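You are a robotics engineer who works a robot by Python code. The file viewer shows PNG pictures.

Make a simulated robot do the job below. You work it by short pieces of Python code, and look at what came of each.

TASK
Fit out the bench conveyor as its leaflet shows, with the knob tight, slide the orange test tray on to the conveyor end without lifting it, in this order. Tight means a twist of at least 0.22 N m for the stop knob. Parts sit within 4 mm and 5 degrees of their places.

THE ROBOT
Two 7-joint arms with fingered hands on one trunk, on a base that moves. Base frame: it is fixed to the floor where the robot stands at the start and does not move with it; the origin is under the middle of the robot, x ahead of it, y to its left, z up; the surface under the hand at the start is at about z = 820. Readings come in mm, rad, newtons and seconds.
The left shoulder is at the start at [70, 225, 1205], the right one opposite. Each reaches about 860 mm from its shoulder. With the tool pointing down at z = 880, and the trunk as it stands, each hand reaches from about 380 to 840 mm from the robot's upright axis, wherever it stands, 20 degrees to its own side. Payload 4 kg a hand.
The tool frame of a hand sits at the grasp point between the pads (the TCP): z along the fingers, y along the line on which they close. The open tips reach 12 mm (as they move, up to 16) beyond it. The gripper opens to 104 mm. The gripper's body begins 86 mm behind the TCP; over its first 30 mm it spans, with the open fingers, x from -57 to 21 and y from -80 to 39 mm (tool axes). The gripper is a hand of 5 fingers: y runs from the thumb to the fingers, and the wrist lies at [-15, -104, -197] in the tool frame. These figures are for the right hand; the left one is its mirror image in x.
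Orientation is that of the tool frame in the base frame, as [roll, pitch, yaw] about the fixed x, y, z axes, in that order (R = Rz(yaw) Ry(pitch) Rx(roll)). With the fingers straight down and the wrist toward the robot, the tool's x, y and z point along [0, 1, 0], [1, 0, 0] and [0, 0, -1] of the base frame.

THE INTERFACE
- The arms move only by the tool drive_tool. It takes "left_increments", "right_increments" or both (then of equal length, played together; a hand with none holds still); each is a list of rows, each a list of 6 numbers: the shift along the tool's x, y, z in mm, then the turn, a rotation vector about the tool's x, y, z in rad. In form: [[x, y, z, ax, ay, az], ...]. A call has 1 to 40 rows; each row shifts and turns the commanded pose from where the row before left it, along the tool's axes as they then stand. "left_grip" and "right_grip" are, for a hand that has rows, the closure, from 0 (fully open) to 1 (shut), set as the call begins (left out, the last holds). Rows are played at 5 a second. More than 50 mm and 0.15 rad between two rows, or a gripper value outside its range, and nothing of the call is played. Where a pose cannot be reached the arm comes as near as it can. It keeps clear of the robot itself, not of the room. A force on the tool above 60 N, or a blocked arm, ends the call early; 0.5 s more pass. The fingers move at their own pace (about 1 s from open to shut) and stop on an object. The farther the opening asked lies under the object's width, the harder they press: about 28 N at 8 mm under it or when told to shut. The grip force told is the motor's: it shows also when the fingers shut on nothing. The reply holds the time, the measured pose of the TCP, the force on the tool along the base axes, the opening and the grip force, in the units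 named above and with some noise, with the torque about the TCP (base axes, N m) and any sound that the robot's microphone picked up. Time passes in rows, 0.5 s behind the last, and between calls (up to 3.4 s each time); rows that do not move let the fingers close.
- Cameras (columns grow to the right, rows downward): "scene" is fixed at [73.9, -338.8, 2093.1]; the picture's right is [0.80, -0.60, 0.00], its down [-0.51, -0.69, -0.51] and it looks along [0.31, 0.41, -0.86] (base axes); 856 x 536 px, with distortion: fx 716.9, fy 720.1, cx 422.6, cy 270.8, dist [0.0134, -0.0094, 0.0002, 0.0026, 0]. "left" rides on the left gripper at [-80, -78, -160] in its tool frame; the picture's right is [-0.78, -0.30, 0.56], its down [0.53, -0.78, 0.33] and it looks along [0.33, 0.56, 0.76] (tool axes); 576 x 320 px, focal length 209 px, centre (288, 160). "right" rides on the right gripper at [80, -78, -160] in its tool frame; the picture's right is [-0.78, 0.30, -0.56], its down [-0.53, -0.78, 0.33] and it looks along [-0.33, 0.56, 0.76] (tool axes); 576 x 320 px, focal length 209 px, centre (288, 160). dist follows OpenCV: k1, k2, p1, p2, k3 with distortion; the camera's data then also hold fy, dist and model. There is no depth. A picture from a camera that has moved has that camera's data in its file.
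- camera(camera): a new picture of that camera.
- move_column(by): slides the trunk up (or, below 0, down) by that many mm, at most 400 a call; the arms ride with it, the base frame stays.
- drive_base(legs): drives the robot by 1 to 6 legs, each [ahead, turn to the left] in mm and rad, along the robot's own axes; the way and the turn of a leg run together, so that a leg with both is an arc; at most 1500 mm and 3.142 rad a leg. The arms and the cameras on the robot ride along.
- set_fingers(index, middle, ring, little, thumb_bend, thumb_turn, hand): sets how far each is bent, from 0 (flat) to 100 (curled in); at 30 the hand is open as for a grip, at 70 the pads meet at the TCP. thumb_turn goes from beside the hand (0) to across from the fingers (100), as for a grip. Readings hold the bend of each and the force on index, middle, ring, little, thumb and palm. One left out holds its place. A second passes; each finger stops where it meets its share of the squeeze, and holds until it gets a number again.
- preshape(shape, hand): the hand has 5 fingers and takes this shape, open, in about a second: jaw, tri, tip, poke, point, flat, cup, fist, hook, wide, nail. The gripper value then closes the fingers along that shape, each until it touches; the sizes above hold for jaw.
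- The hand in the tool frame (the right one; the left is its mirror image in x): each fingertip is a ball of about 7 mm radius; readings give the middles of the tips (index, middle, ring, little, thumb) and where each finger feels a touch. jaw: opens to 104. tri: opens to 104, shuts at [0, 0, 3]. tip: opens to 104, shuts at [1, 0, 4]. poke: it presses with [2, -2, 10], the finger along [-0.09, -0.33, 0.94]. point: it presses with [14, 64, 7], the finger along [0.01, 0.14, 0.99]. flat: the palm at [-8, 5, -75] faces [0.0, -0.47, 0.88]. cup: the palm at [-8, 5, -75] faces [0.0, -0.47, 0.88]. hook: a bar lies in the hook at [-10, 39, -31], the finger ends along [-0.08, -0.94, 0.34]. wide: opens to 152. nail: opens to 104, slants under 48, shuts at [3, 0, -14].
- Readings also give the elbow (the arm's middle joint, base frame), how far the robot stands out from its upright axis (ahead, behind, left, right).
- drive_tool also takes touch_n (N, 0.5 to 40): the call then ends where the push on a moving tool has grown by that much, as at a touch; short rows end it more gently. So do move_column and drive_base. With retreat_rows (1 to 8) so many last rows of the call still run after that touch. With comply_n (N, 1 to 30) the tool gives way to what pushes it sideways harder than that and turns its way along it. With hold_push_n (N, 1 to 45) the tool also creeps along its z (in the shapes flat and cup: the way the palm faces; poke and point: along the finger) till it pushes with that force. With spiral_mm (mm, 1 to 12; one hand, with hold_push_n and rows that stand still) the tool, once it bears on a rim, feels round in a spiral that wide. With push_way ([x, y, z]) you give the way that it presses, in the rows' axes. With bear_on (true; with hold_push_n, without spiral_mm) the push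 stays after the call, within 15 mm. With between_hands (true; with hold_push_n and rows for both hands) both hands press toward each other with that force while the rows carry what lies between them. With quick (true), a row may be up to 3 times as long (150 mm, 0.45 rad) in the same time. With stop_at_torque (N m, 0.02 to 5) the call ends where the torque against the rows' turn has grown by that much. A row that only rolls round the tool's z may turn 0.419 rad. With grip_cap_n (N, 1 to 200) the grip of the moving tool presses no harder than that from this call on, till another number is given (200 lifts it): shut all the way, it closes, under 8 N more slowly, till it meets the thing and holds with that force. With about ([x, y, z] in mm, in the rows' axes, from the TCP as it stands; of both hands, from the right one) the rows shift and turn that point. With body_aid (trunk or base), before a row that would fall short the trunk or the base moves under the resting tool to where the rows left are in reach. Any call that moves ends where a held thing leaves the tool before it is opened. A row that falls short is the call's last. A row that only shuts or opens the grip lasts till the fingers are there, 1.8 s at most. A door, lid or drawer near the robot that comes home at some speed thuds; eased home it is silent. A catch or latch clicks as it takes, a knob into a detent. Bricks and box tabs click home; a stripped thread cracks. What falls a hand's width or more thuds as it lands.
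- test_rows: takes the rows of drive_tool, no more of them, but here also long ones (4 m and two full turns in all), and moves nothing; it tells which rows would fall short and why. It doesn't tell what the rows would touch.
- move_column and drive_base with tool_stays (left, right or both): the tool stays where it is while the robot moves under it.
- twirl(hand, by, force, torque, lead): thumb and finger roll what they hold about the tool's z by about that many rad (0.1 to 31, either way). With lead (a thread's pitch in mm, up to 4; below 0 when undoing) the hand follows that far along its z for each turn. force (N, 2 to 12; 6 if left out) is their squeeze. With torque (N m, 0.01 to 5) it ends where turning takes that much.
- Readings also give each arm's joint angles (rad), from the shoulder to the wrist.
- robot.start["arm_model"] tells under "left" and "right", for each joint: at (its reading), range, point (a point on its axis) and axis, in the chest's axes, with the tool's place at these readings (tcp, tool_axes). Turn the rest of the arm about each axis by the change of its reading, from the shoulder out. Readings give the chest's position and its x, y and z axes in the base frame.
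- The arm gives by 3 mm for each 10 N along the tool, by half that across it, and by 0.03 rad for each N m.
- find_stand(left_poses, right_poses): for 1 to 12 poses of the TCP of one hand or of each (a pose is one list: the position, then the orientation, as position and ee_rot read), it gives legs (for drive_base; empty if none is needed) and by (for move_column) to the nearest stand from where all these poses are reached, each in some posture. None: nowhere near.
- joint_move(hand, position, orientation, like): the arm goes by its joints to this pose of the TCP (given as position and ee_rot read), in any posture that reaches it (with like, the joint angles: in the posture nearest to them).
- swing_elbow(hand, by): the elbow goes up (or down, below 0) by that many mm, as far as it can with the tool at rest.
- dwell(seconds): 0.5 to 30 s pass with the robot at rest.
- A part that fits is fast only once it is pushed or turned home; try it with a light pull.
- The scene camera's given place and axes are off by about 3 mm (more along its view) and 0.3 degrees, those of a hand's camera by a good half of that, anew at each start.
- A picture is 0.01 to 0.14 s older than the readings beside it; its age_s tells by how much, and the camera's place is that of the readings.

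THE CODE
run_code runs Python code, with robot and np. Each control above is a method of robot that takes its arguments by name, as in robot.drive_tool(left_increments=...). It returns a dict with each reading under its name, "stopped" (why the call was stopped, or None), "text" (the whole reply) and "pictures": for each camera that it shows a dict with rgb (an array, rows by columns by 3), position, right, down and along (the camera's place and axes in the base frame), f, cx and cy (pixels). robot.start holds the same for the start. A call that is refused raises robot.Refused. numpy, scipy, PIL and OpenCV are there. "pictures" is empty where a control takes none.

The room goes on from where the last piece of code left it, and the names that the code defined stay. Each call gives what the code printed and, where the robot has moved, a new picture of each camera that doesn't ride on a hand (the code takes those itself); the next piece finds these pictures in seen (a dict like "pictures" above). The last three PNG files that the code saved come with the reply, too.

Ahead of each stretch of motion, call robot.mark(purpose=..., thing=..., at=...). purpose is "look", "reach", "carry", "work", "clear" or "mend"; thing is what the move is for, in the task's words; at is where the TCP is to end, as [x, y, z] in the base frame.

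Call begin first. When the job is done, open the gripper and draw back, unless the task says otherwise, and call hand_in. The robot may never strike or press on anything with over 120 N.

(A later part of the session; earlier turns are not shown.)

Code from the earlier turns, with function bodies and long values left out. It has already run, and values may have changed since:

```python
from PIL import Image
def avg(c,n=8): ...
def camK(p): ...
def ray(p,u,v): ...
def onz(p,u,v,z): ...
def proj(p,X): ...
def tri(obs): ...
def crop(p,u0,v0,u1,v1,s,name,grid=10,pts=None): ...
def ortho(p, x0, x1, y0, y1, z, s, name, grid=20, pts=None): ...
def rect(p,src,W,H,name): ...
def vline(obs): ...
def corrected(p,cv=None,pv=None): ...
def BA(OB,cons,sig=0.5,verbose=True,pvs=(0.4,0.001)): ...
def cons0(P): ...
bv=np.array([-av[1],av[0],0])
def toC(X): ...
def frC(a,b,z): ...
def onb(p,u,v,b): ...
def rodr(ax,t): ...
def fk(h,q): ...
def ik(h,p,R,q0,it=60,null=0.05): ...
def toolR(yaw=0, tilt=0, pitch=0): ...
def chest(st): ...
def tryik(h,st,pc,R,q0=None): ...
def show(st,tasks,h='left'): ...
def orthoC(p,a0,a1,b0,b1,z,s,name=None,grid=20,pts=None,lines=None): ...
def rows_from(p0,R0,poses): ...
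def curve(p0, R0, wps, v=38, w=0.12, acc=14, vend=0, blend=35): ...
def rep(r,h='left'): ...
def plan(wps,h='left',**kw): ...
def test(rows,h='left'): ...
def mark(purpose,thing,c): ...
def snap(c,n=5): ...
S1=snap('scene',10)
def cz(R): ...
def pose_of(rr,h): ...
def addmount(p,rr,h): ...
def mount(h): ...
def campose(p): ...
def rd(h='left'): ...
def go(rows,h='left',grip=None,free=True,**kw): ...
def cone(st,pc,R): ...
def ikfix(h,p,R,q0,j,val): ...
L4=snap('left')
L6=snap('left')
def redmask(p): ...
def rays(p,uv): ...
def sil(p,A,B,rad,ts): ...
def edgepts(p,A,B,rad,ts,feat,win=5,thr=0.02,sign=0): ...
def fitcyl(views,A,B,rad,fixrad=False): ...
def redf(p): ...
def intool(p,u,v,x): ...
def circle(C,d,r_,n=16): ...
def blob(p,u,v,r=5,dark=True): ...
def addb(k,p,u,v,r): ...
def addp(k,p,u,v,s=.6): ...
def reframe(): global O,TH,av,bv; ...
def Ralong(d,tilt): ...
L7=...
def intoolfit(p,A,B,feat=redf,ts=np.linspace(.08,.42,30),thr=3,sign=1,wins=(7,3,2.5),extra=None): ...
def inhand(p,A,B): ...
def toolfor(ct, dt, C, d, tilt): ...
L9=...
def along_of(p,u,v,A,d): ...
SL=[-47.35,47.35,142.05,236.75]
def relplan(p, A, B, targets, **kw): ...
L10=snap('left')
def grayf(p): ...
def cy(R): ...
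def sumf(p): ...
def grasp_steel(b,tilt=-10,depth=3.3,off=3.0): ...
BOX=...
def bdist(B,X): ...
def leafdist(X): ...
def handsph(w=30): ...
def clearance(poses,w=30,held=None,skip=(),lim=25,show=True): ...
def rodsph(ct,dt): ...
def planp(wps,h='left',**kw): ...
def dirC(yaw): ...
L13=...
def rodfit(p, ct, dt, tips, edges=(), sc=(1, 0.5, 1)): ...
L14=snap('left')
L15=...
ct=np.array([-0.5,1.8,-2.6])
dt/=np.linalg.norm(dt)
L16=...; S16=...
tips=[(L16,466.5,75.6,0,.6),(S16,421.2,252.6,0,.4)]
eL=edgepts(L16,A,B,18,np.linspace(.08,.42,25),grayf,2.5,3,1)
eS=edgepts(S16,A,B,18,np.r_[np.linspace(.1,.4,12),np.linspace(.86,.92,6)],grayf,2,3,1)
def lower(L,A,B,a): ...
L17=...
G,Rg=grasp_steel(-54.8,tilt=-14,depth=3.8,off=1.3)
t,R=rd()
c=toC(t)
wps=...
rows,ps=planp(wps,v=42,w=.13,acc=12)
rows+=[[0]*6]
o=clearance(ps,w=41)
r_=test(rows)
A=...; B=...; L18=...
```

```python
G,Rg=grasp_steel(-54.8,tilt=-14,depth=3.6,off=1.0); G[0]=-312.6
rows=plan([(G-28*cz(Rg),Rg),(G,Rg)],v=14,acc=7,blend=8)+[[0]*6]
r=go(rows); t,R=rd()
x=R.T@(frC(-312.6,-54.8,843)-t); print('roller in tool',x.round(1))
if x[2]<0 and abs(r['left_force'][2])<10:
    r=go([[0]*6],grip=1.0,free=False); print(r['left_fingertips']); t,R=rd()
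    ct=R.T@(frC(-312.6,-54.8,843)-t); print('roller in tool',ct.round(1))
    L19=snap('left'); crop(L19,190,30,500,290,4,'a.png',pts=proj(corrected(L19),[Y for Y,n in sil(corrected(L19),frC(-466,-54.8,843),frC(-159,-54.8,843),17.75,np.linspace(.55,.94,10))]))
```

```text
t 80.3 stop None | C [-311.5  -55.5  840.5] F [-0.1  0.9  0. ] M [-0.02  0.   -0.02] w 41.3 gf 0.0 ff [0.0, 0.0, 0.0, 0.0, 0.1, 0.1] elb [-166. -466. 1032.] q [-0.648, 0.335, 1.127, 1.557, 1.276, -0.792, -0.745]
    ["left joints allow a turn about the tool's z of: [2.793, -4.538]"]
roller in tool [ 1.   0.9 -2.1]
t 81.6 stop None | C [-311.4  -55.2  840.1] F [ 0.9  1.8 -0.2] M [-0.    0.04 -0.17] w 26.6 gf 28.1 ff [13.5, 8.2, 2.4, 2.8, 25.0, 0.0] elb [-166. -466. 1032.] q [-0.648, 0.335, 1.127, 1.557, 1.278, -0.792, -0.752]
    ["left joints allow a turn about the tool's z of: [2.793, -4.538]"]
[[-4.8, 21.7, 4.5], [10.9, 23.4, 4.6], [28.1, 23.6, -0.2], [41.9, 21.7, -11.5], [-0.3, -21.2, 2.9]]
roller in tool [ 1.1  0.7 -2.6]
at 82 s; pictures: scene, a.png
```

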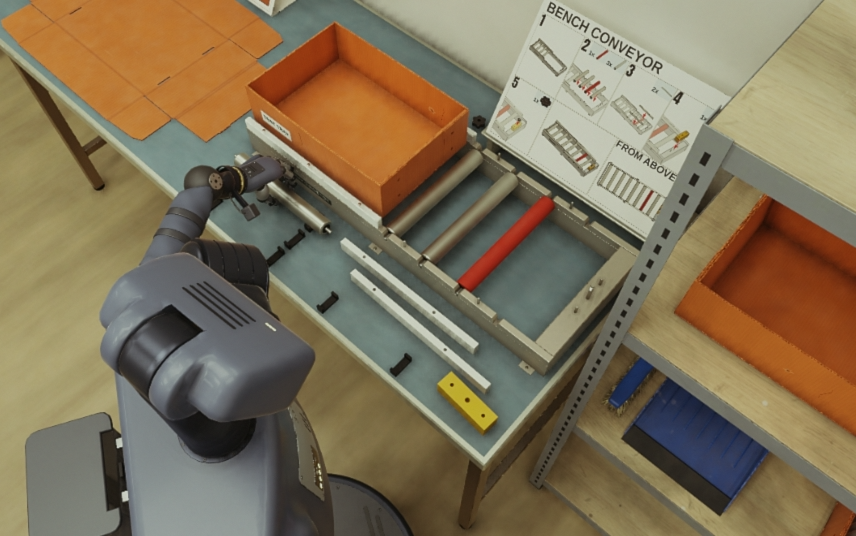

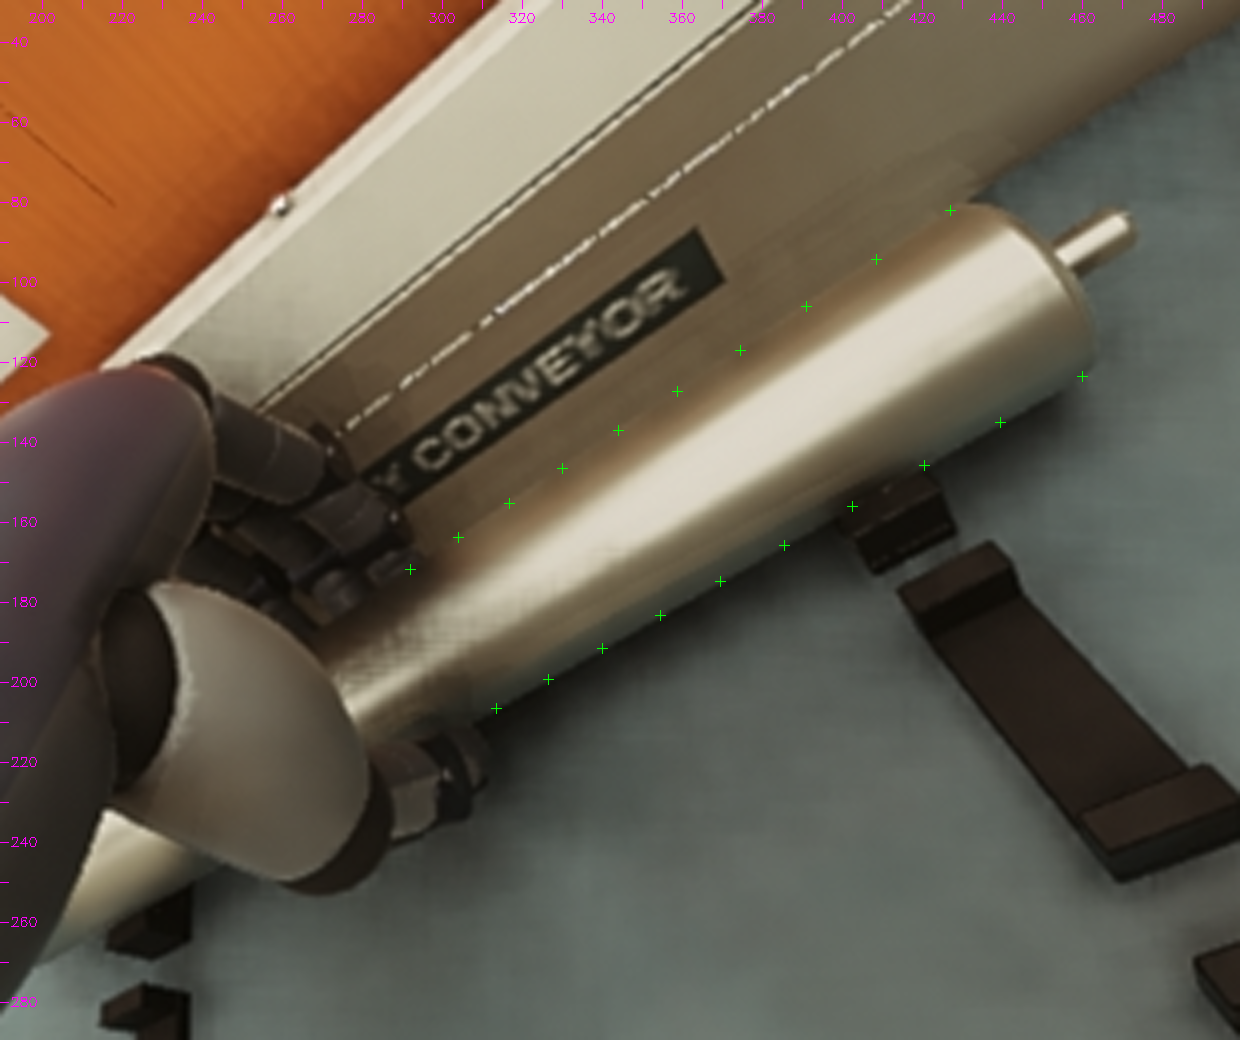

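```python
ct=np.array([1.5,0.7,-2.6]); dt=np.array([.998,-.02,.05]); dt/=np.linalg.norm(dt)
t,R=rd(); c=toC(t)
wps=[(c+[0,-7,50],R)]+[toolfor(ct,dt,C,dirC(y),tl) for C,y,tl in [((-235,-80,950),0,-4),((-60,-85,955),-3,15),((120,-45,955),-20,20),((195,65,950),-62,16),((233,140,940),-88,12),((SL[3],146,924),-90,12)]]
rows,ps=planp(wps,v=42,w=.12,acc=10); rows+=[[0]*6]
o=clearance(ps[2:],held=rodsph(ct,dt)); r_=test(rows)
if 'every row' in r_['text'] and min([v[0] for v in o.values()]+[99])>6:
    mark('carry','steel roller',(SL[3],147.6,877))
    r=go(rows,free=False); print(r['left_fingertips'],wps[-1][0].round(1))
    L20=snap('left'); S20=snap('scene'); t,R=campose(L20)
    A,B=t+R@(ct-153.5*dt),t+R@(ct+153.5*dt)
    crop(L20,190,30,500,290,5,'a.png',pts=proj(corrected(L20),[A])); crop(S20,480,200,620,330,9,'b.png',pts=proj(corrected(S20),[A,B]))
```

```text
('hand', 'nstrip') (np.float64(15.4), 0, [10.0, 38.0, -33.0])
   ('hand', 'nrail') (np.float64(18.1), 0, [10.0, 31.0, -7.0])
   ('held', 'nstrip') (np.float64(21.1), 10, [126.0, -2.0, 4.0])
   ('held', 'np2') (np.float64(24.2), 16, [-35.0, 1.0, -4.0])
   ('held', 'nrail') (np.float64(16.5), 24, [-123.0, 3.0, -9.0])
   ('held', 'frail') (np.float64(17.8), 24, [126.0, -2.0, 4.0])
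   ('held', 'leaf') (np.float64(19.0), 24, [151.0, -2.0, 5.0])
28 rows: every row is in reach
left fingertips at the last pose, as now bent (base frame): [[693.0, 75.0, 914.0], [709.0, 77.0, 915.0], [726.0, 78.0, 919.0], [739.0, 81.0, 932.0], [690.0, 117.0, 924.0]]
t 87.4 stop None | C [235.6 145.9 922.4] F [ 0.9 -0.6 -3.5] M [-0.   -0.02  0.02] w 24.8 gf 27.8 ff [13.7, 8.6, 3.3, 1.5, 26.4, 0.0] elb [   4. -102. 1101.] q [0.833, 0.546, -0.475, 1.075, 1.061, -1.457, -0.97]
    ["left joints allow a turn about the tool's z of: [0.698, -3.142]"]
[[-4.8, 21.7, 4.5], [12.3, 21.7, 4.8], [28.3, 23.1, 0.6], [42.3, 18.8, -11.4], [-0.3, -21.2, 2.9]] [235.5 144.6 921.5]
at 87 s; pictures: scene, a.png, b.png
```

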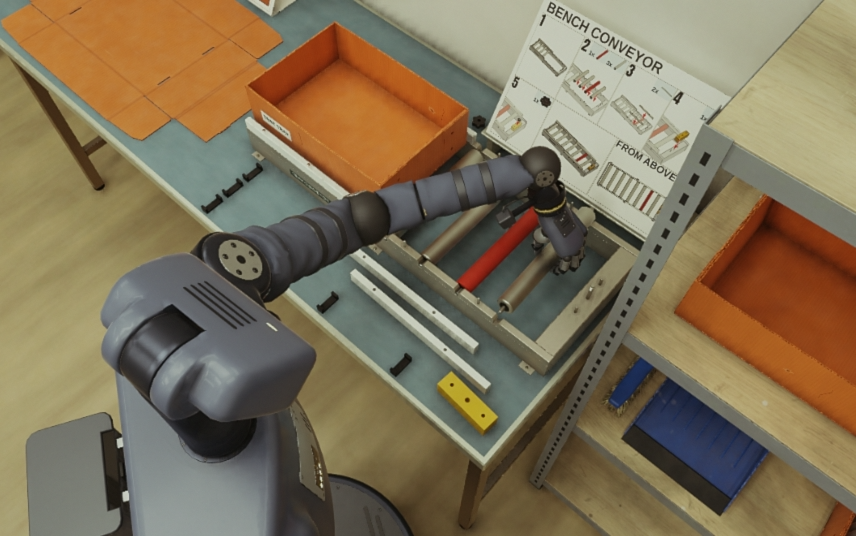

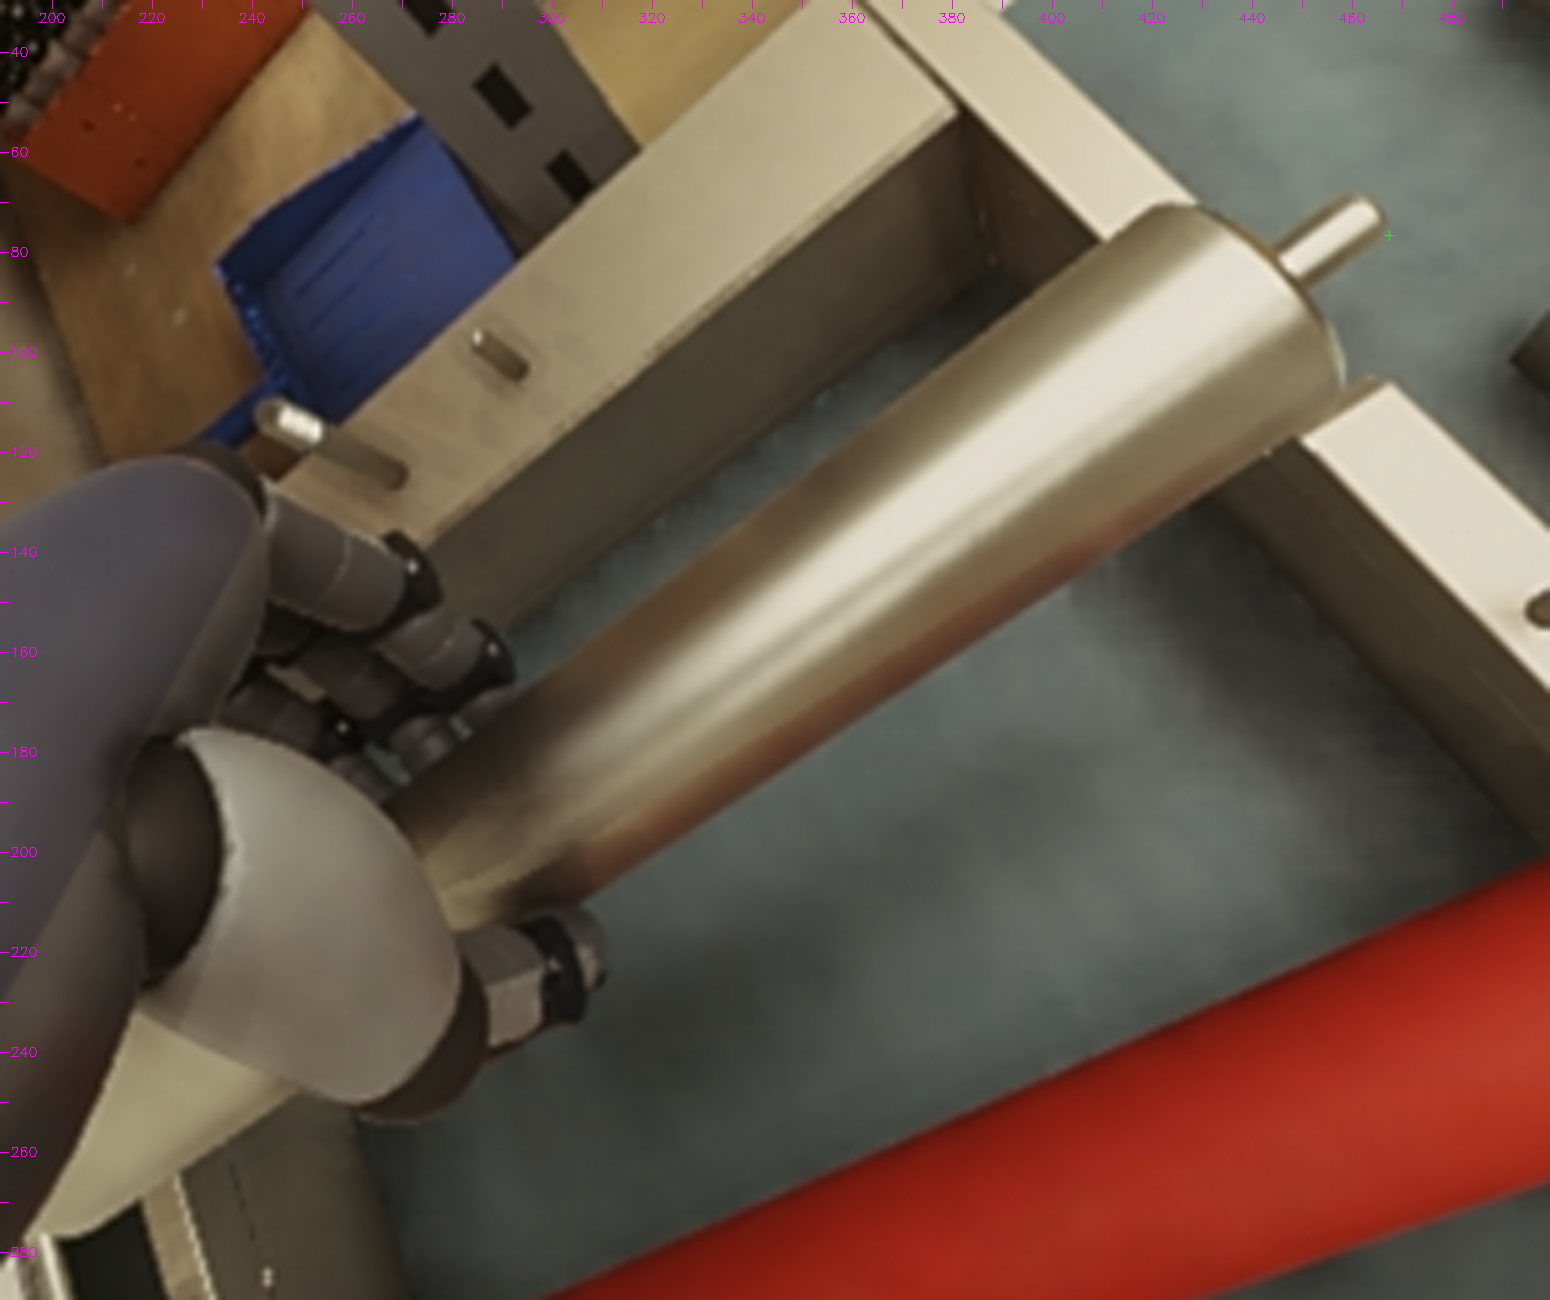

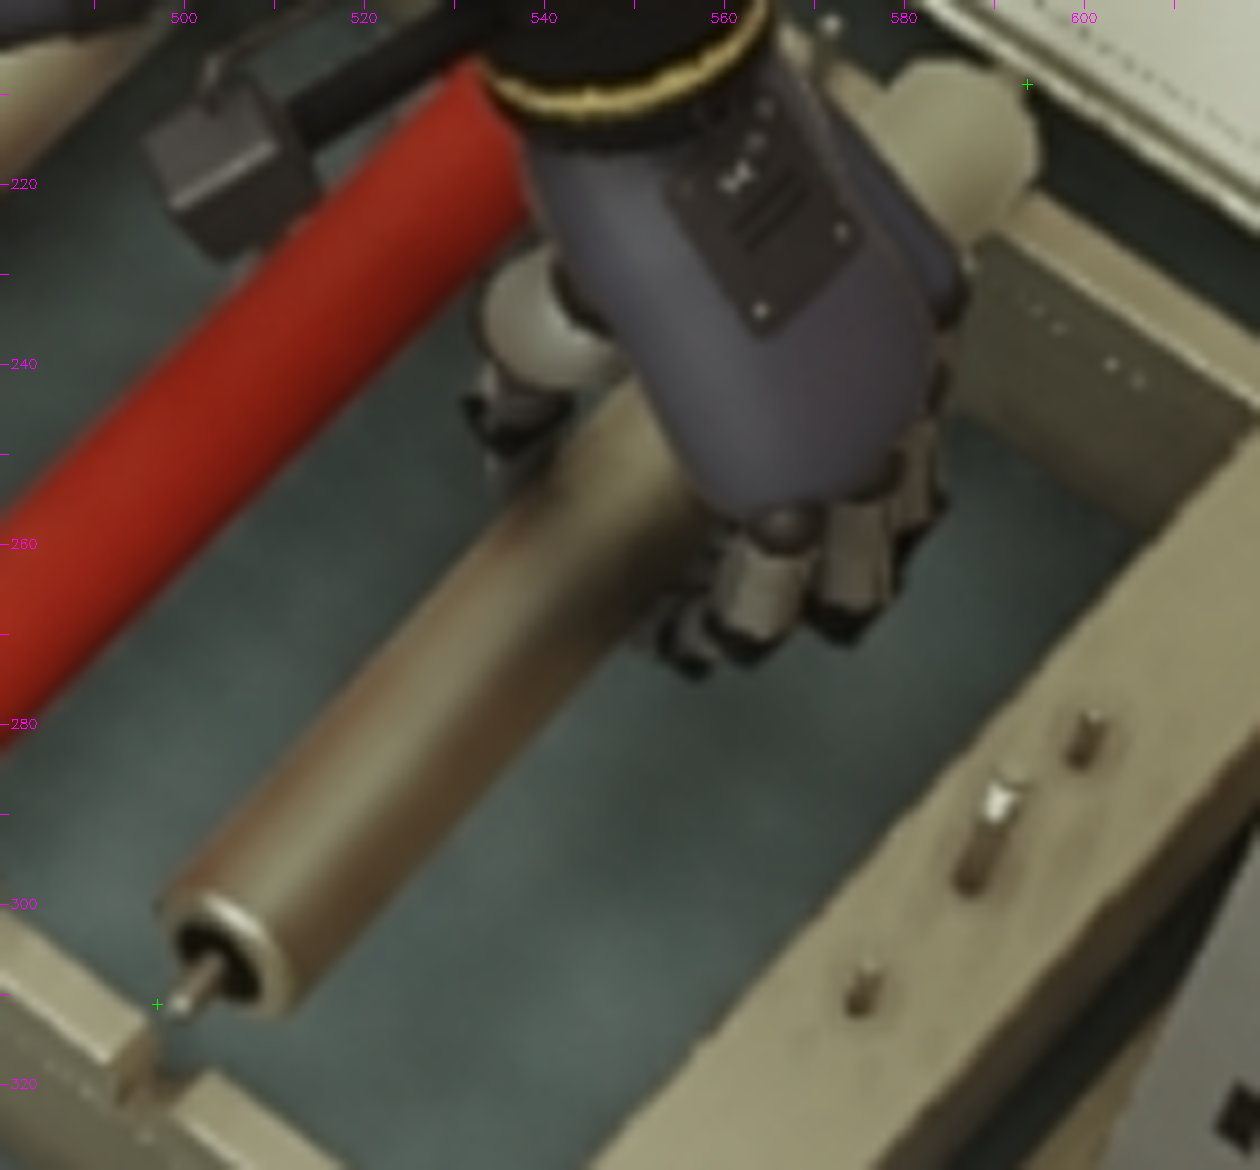

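```python
tips=[(L20,462.3,72.6,0,.6),(S20,499.3,311.3,0,.4)]
A,B=rodfit(L20,ct,dt,tips,sc=(2,.5,1))
eL=edgepts(L20,A,B,18,np.linspace(.08,.42,25),grayf,2.5,3,1); eS=edgepts(S20,A,B,18,np.r_[np.linspace(.1,.4,12),np.linspace(.86,.92,6)],grayf,2,3,1)
A,B=rodfit(L20,ct,dt,tips,[(L20,eL),(S20,eS)],sc=(2,.5,1))
if abs(toC(A)[0]-SL[3])<8 and abs(toC(B)[0]-SL[3])<8:
    r=lower(L20,A,B,SL[3])
    L21=snap('left'); S21=snap('scene'); crop(L21,0,0,576,320,3,'a.png',grid=20); crop(S21,440,170,640,350,6,'b.png')
```

```text
ends [241.1  -5.  929.7] [232.5 301.8 922.6] in tool [ 2.5  0.7 -2.6] [ 0.997 -0.039  0.069] res [-0.2 -0.1 -0.7  0. ] cost 0.4
ends [241.2  -5.  929.6] [232.4 301.8 922.7] in tool [ 2.5  0.7 -2.7] [ 0.997 -0.04   0.068] res [-0.3 -0.2 -0.7  0.1] cost 1.0
t 90.3 stop stopped in row 11 (left hand): the force on the tool changed by as much as was asked; the commanded pose now lies on the row's line, as far along as the tool got | C [235.6 146.8 878.9] F [ 0.3  0.  -2.8] M [ 0.04 -0.02  0.05] w 24.8 gf 28.0 ff [12.2, 8.6, 3.6, 1.7, 24.9, 0.0] elb [   8. -112. 1090.] q [0.789, 0.52, -0.487, 1.007, 1.042, -1.36, -1.058]
    ["left joints allow a turn about the tool's z of: [0.524, -3.142]", "stopped in row 11 (left hand): the force on the tool changed by as much as was asked; the commanded pose now lies on the row's line, as far along as the tool got"]
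pred [237.2  -3.8 880.9] [236.7 303.2 882.2]
at 90 s; pictures: scene, a.png, b.png
```

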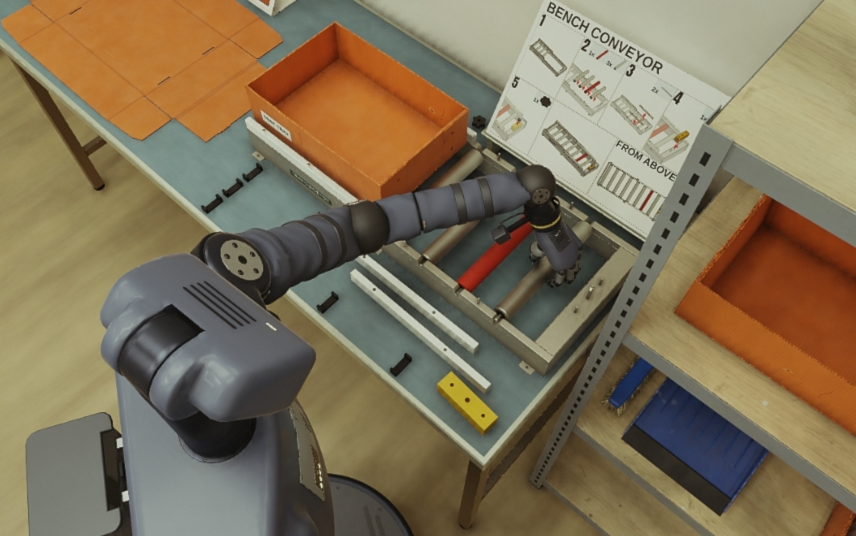

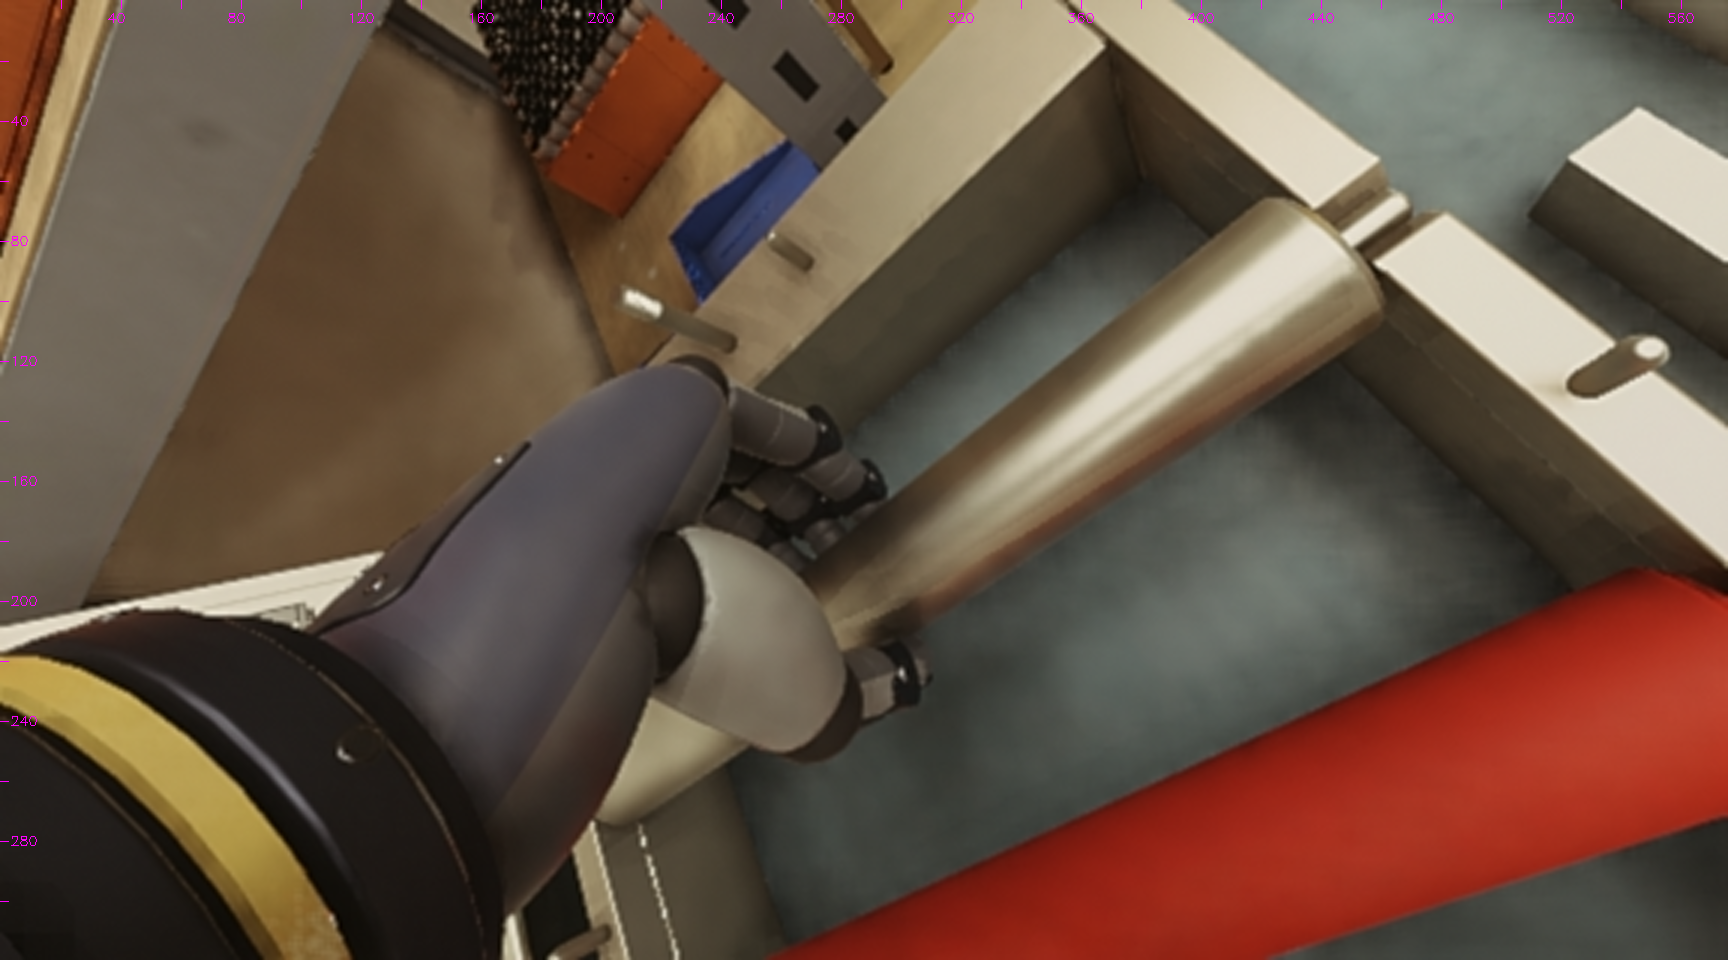

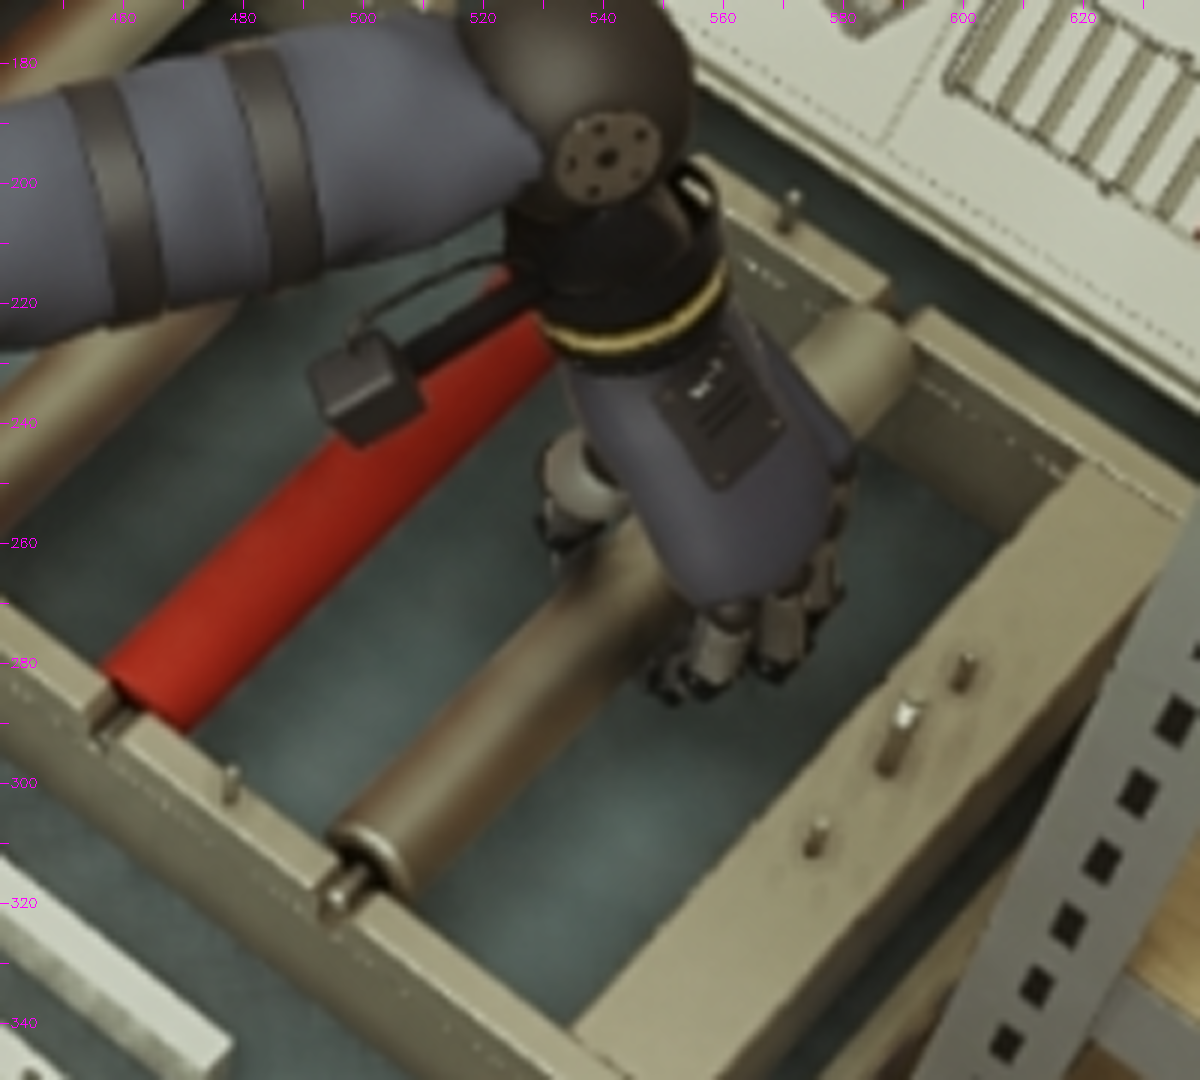

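```python
ct,dt=inhand(L20,A,B)
tips=[(L21,465.3,66.8,0,.6),(S21,495.6,319.2,0,.5)]
A,B=rodfit(L21,ct,dt,tips,sc=(1,.5,1))
eL=edgepts(L21,A,B,18,np.linspace(.08,.42,25),grayf,2.5,3,1); eS=edgepts(S21,A,B,18,np.r_[np.linspace(.1,.4,12),np.linspace(.86,.92,6)],grayf,2,3,1)
A,B=rodfit(L21,ct,dt,tips,[(L21,eL),(S21,eS)],sc=(1,.5,1))
rows=relplan(L21,A,B,[((SL[3],148.0,877.5),bv)],v=4,w=.015,acc=3)
r=go(rows,touch_n=6,free=False)
L22=snap('left'); S22=snap('scene'); crop(L22,380,20,560,150,7,'a.png',grid=20); crop(S22,440,170,640,350,6,'b.png')
```

```text
ends [236.5  -3.2 889.1] [237.4 303.5 874.2] in tool [ 2.3  0.7 -2.7] [ 0.993 -0.024  0.119] res [0.  0.1 0.2 0. ] cost 0.2
ends [236.5  -3.2 888.9] [237.1 303.5 875. ] in tool [ 2.3  0.5 -2.9] [ 0.993 -0.026  0.116] res [0.1 0.2 0.1 0.2] cost 1.0
t 91.5 stop None | C [234.7 143.1 874. ] F [ 3.2  1.6 -4.4] M [ 0.02  0.03 -0.05] w 24.7 gf 28.3 ff [12.9, 9.2, 4.2, 2.1, 23.3, 0.0] elb [  -2. -115. 1081.] q [0.744, 0.538, -0.485, 1.079, 1.026, -1.323, -1.045]
    ["left joints allow a turn about the tool's z of: [0.698, -3.142]"]
at 92 s; pictures: scene, a.png, b.png
```

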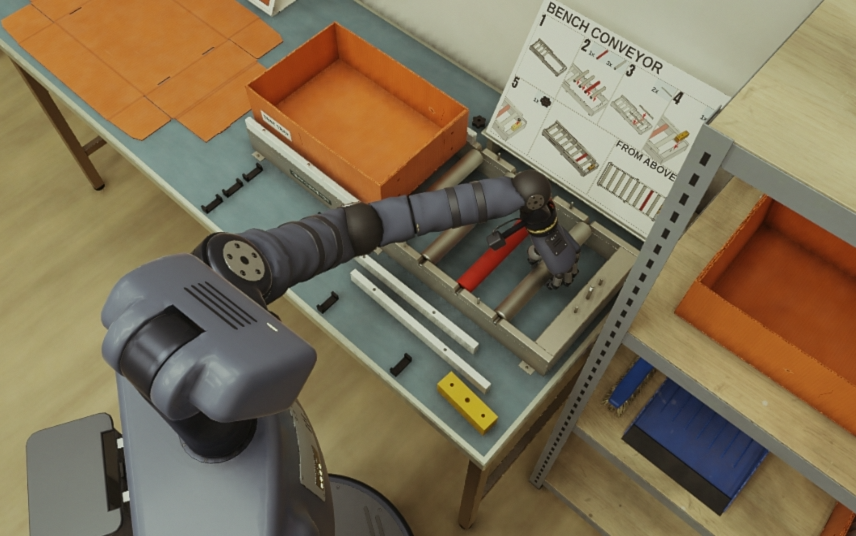

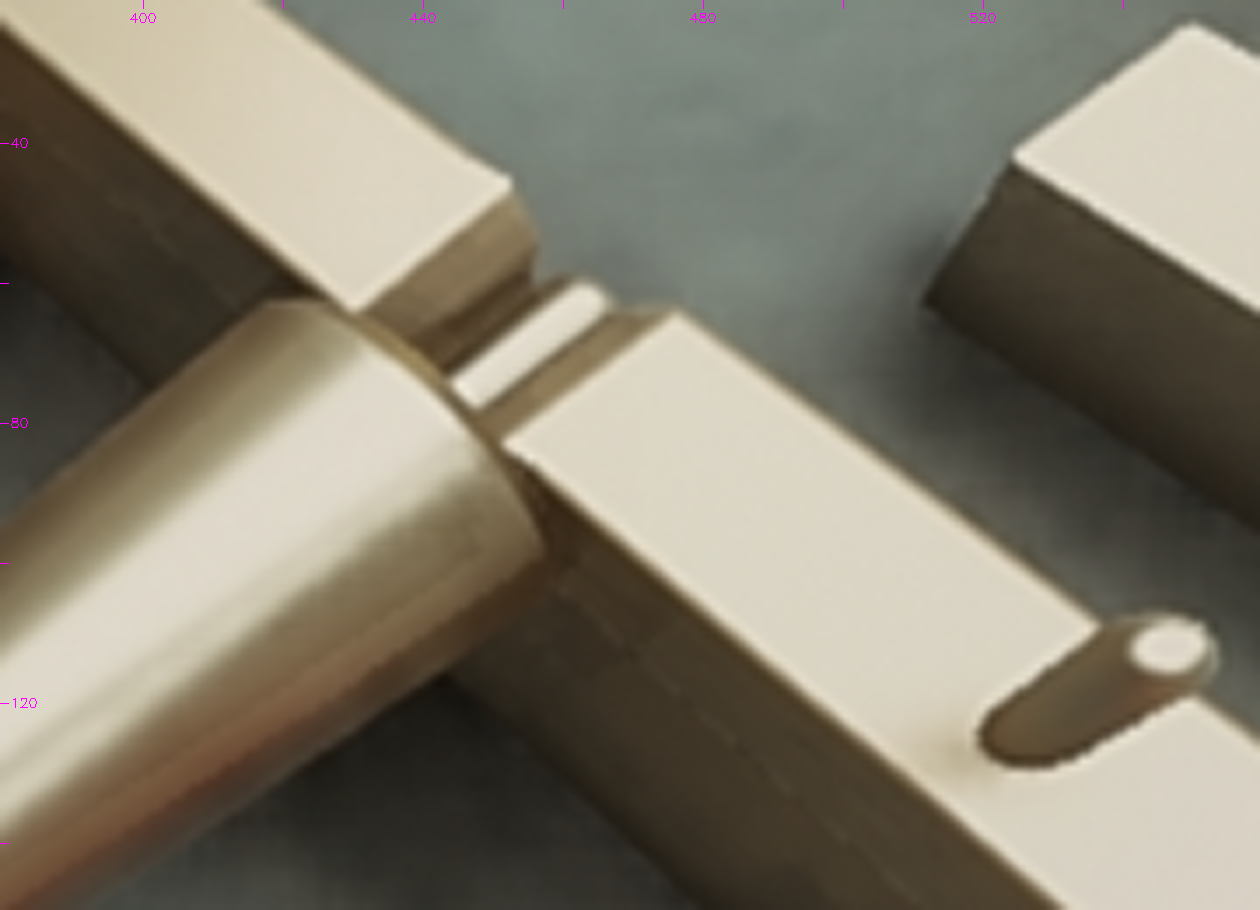

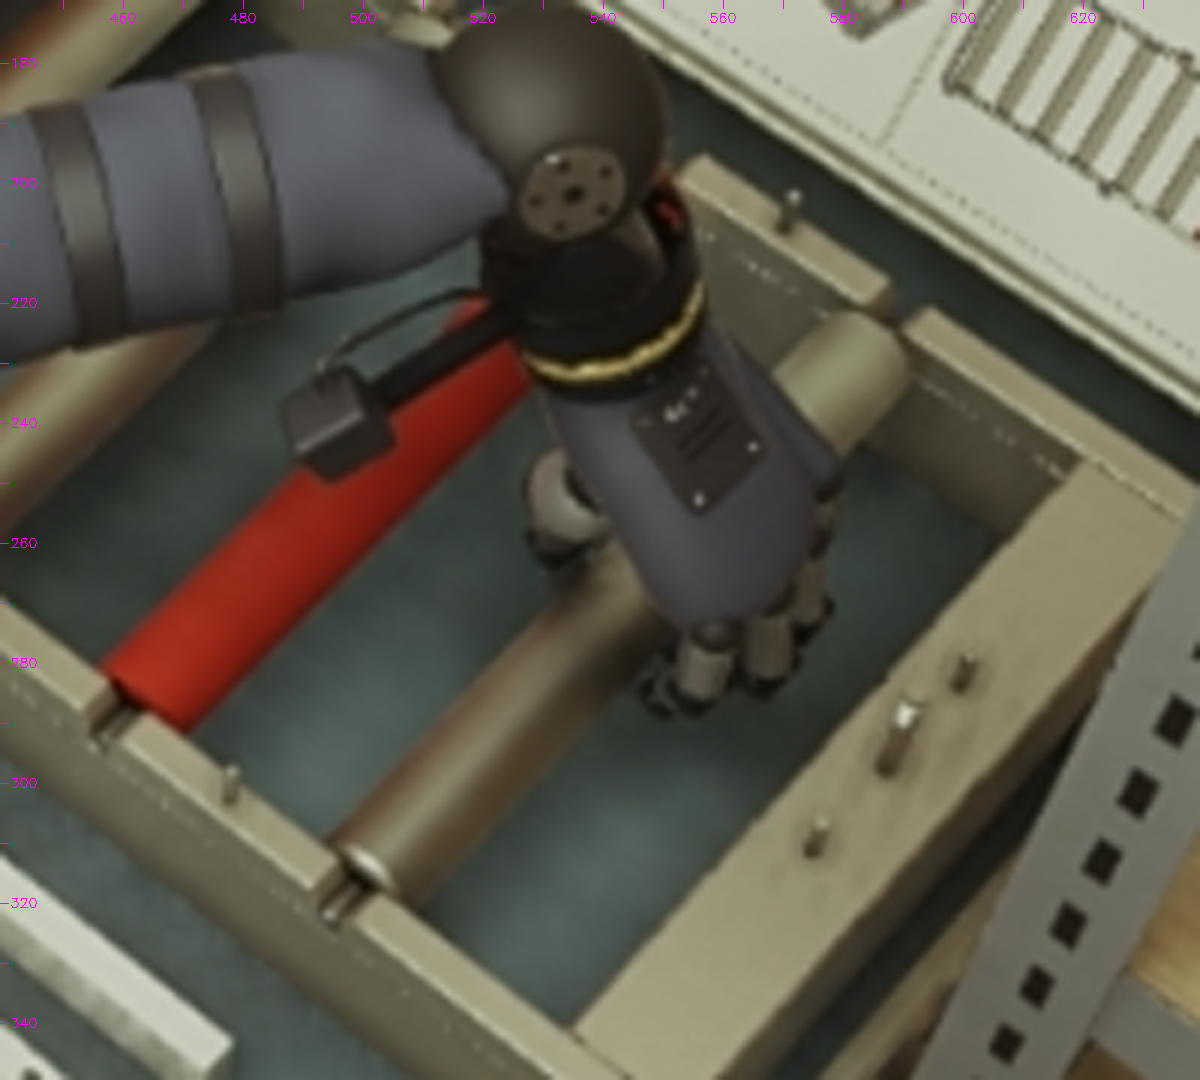

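```python
ims=[orthoC(L14,-140,-40,-80,-30,848.4,8,grid=10),orthoC(L10,80,180,-80,-30,848.4,8,grid=10)]
ims2=[orthoC(L9,160,260,-80,-30,848.4,8,grid=10),orthoC(L4,140,240,-125,-75,848.4,8,grid=10)]
ims3=[orthoC(L22,140,240,-25,25,891.5,8,grid=10),orthoC(L17,-30,70,-25,25,891.5,8,grid=10)]
Image.fromarray(np.vstack([np.hstack(ims),np.hstack(ims2),np.hstack(ims3)])).save('a.png')
crop(L18,480,30,576,130,10,'b.png')
orthoC(S22,-140,380,-190,20,848.4,3,'c.png')
```

```text
at 92 s; pictures: a.png, b.png, c.png
```

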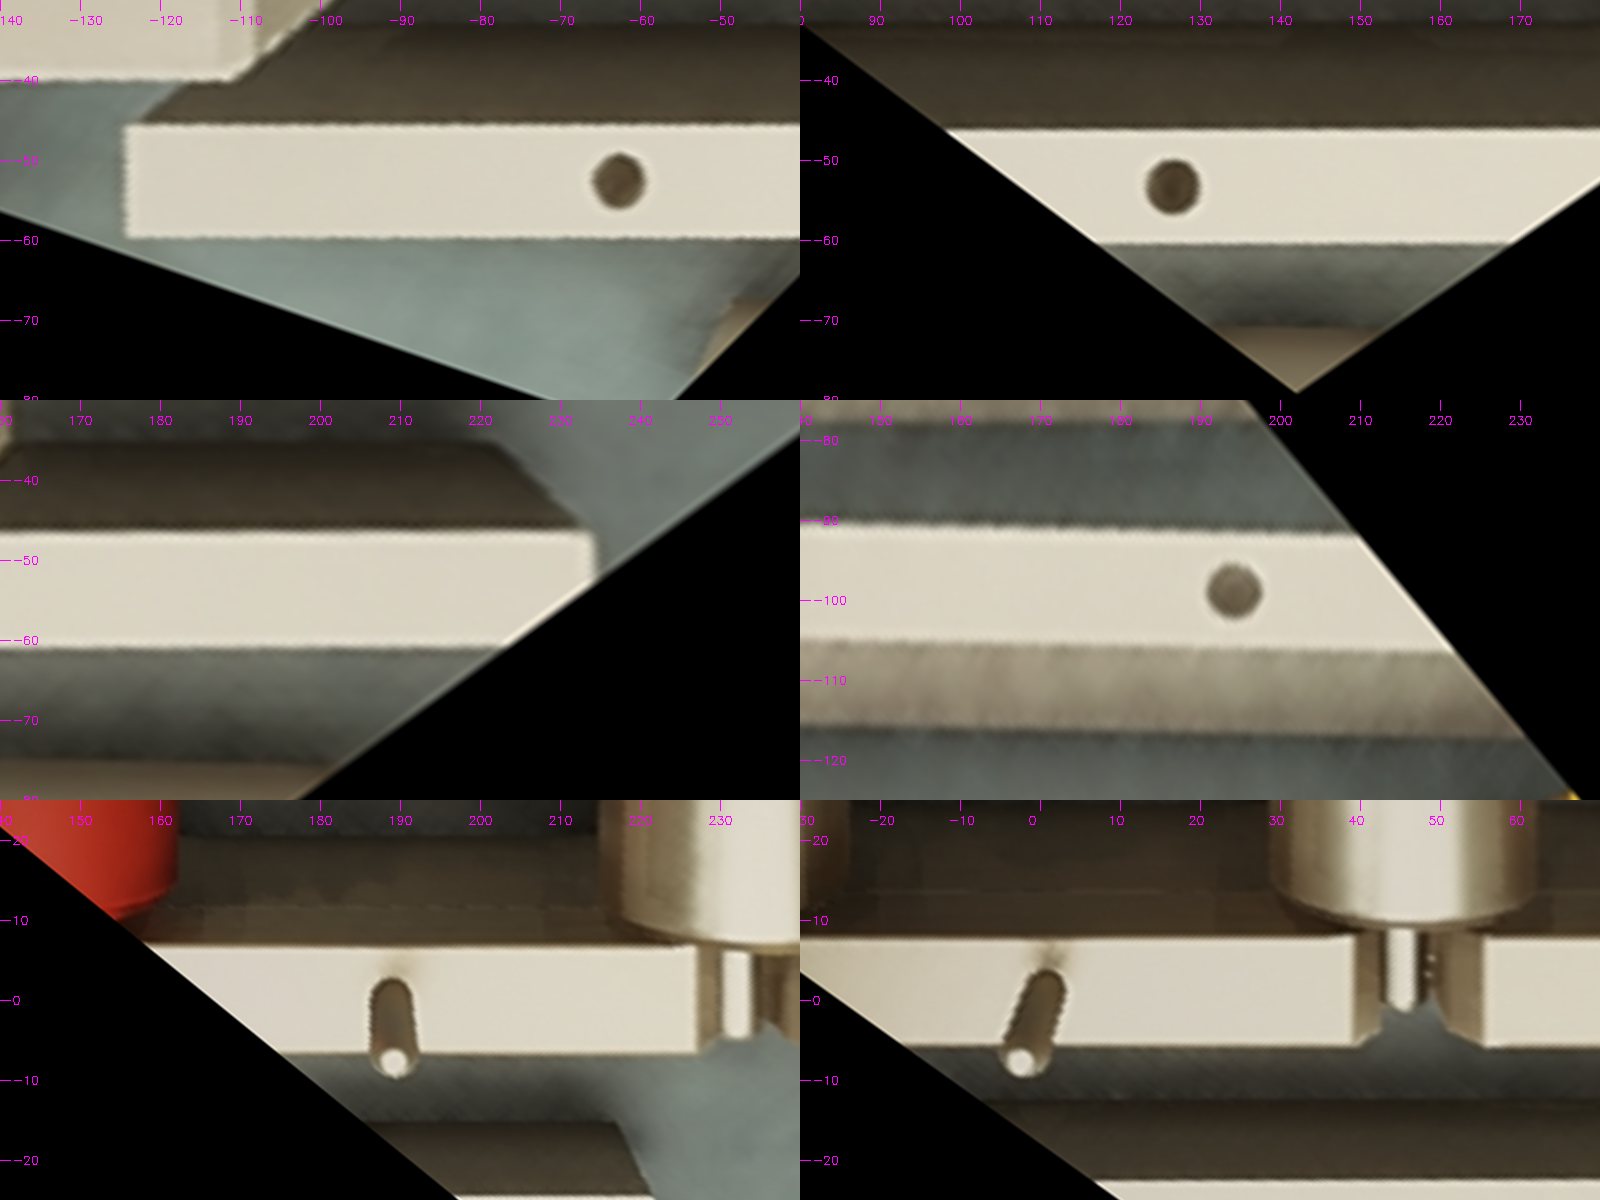

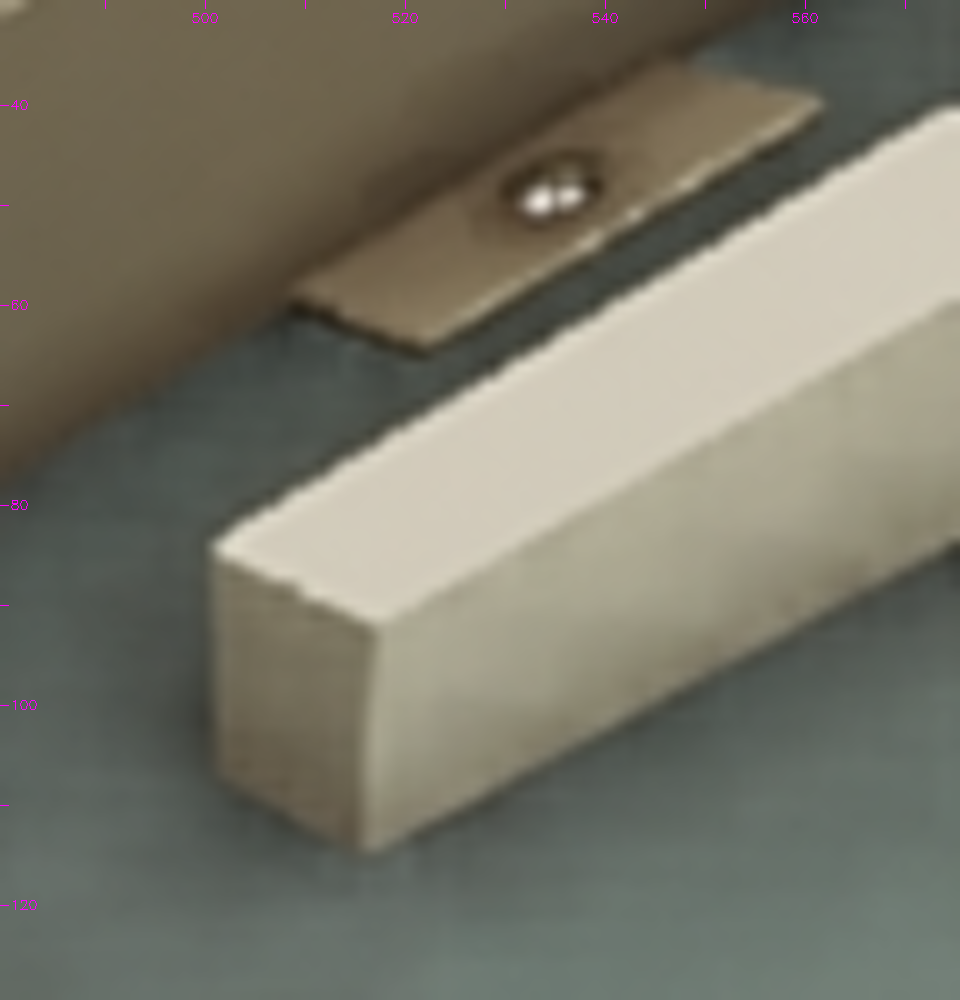

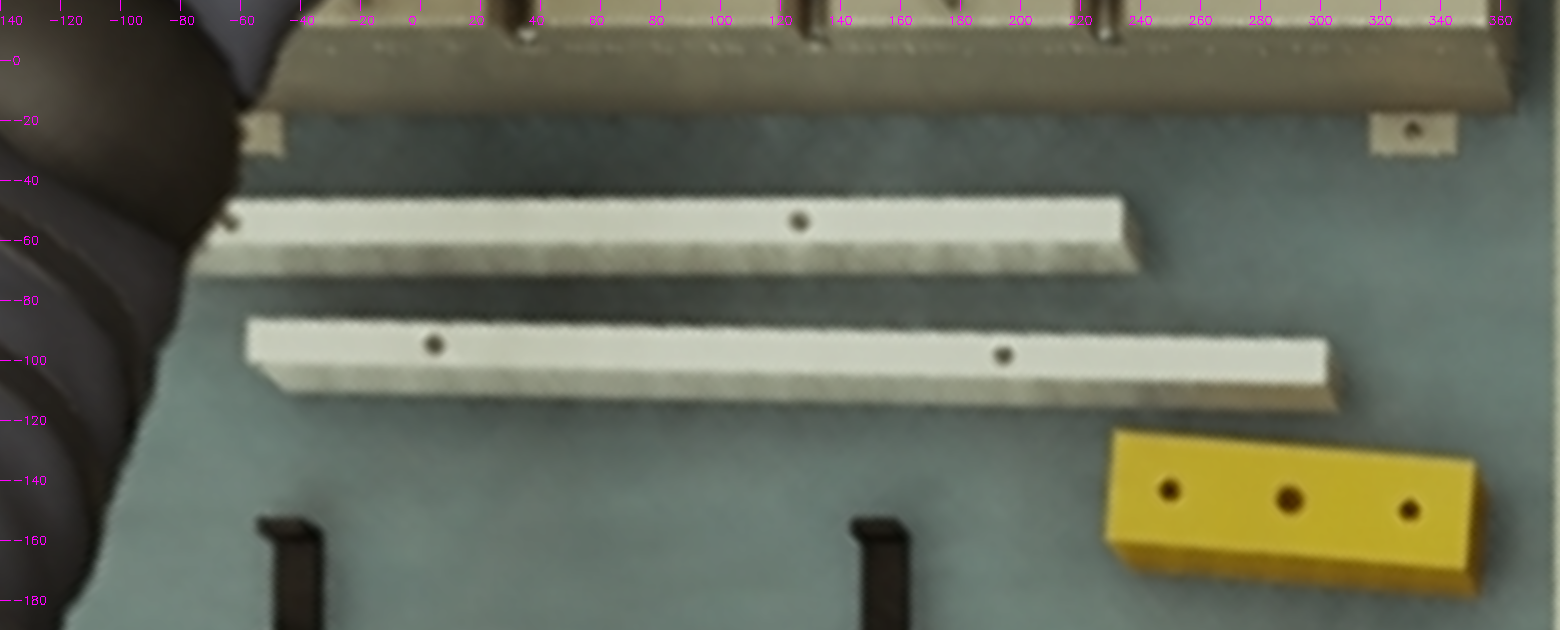

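```python
def tile(items,name,cols=2):
    ims=[]
    for p,u0,v0,w,h,s,pts in items:
        crop(p,u0,v0,u0+w,v0+h,s,'/tmp/t.png',pts=pts); ims.append(np.array(Image.open('/tmp/t.png')))
    H=max(i.shape[0] for i in ims);W=max(i.shape[1] for i in ims)
    ims=[np.pad(i,((0,H-i.shape[0]+4),(0,W-i.shape[1]+4),(0,0))) for i in ims]
    while len(ims)%cols: ims.append(np.zeros_like(ims[0]))
    Image.fromarray(np.vstack([np.hstack(ims[i:i+cols]) for i in range(0,len(ims),cols)])).save(name)
tile([(L7,10,40,90,70,8,None),(L6,110,95,90,70,8,None),(L10,70,110,90,70,8,None),(L17,60,55,90,70,8,None)],'a.png')
tile([(L13,20,80,90,70,8,None),(L17,100,130,90,70,8,None),(L7,50,170,90,70,8,None),(L16,180,250,90,70,8,None)],'b.png')
```

```text
at 92 s; pictures: a.png, t.png, b.png
```

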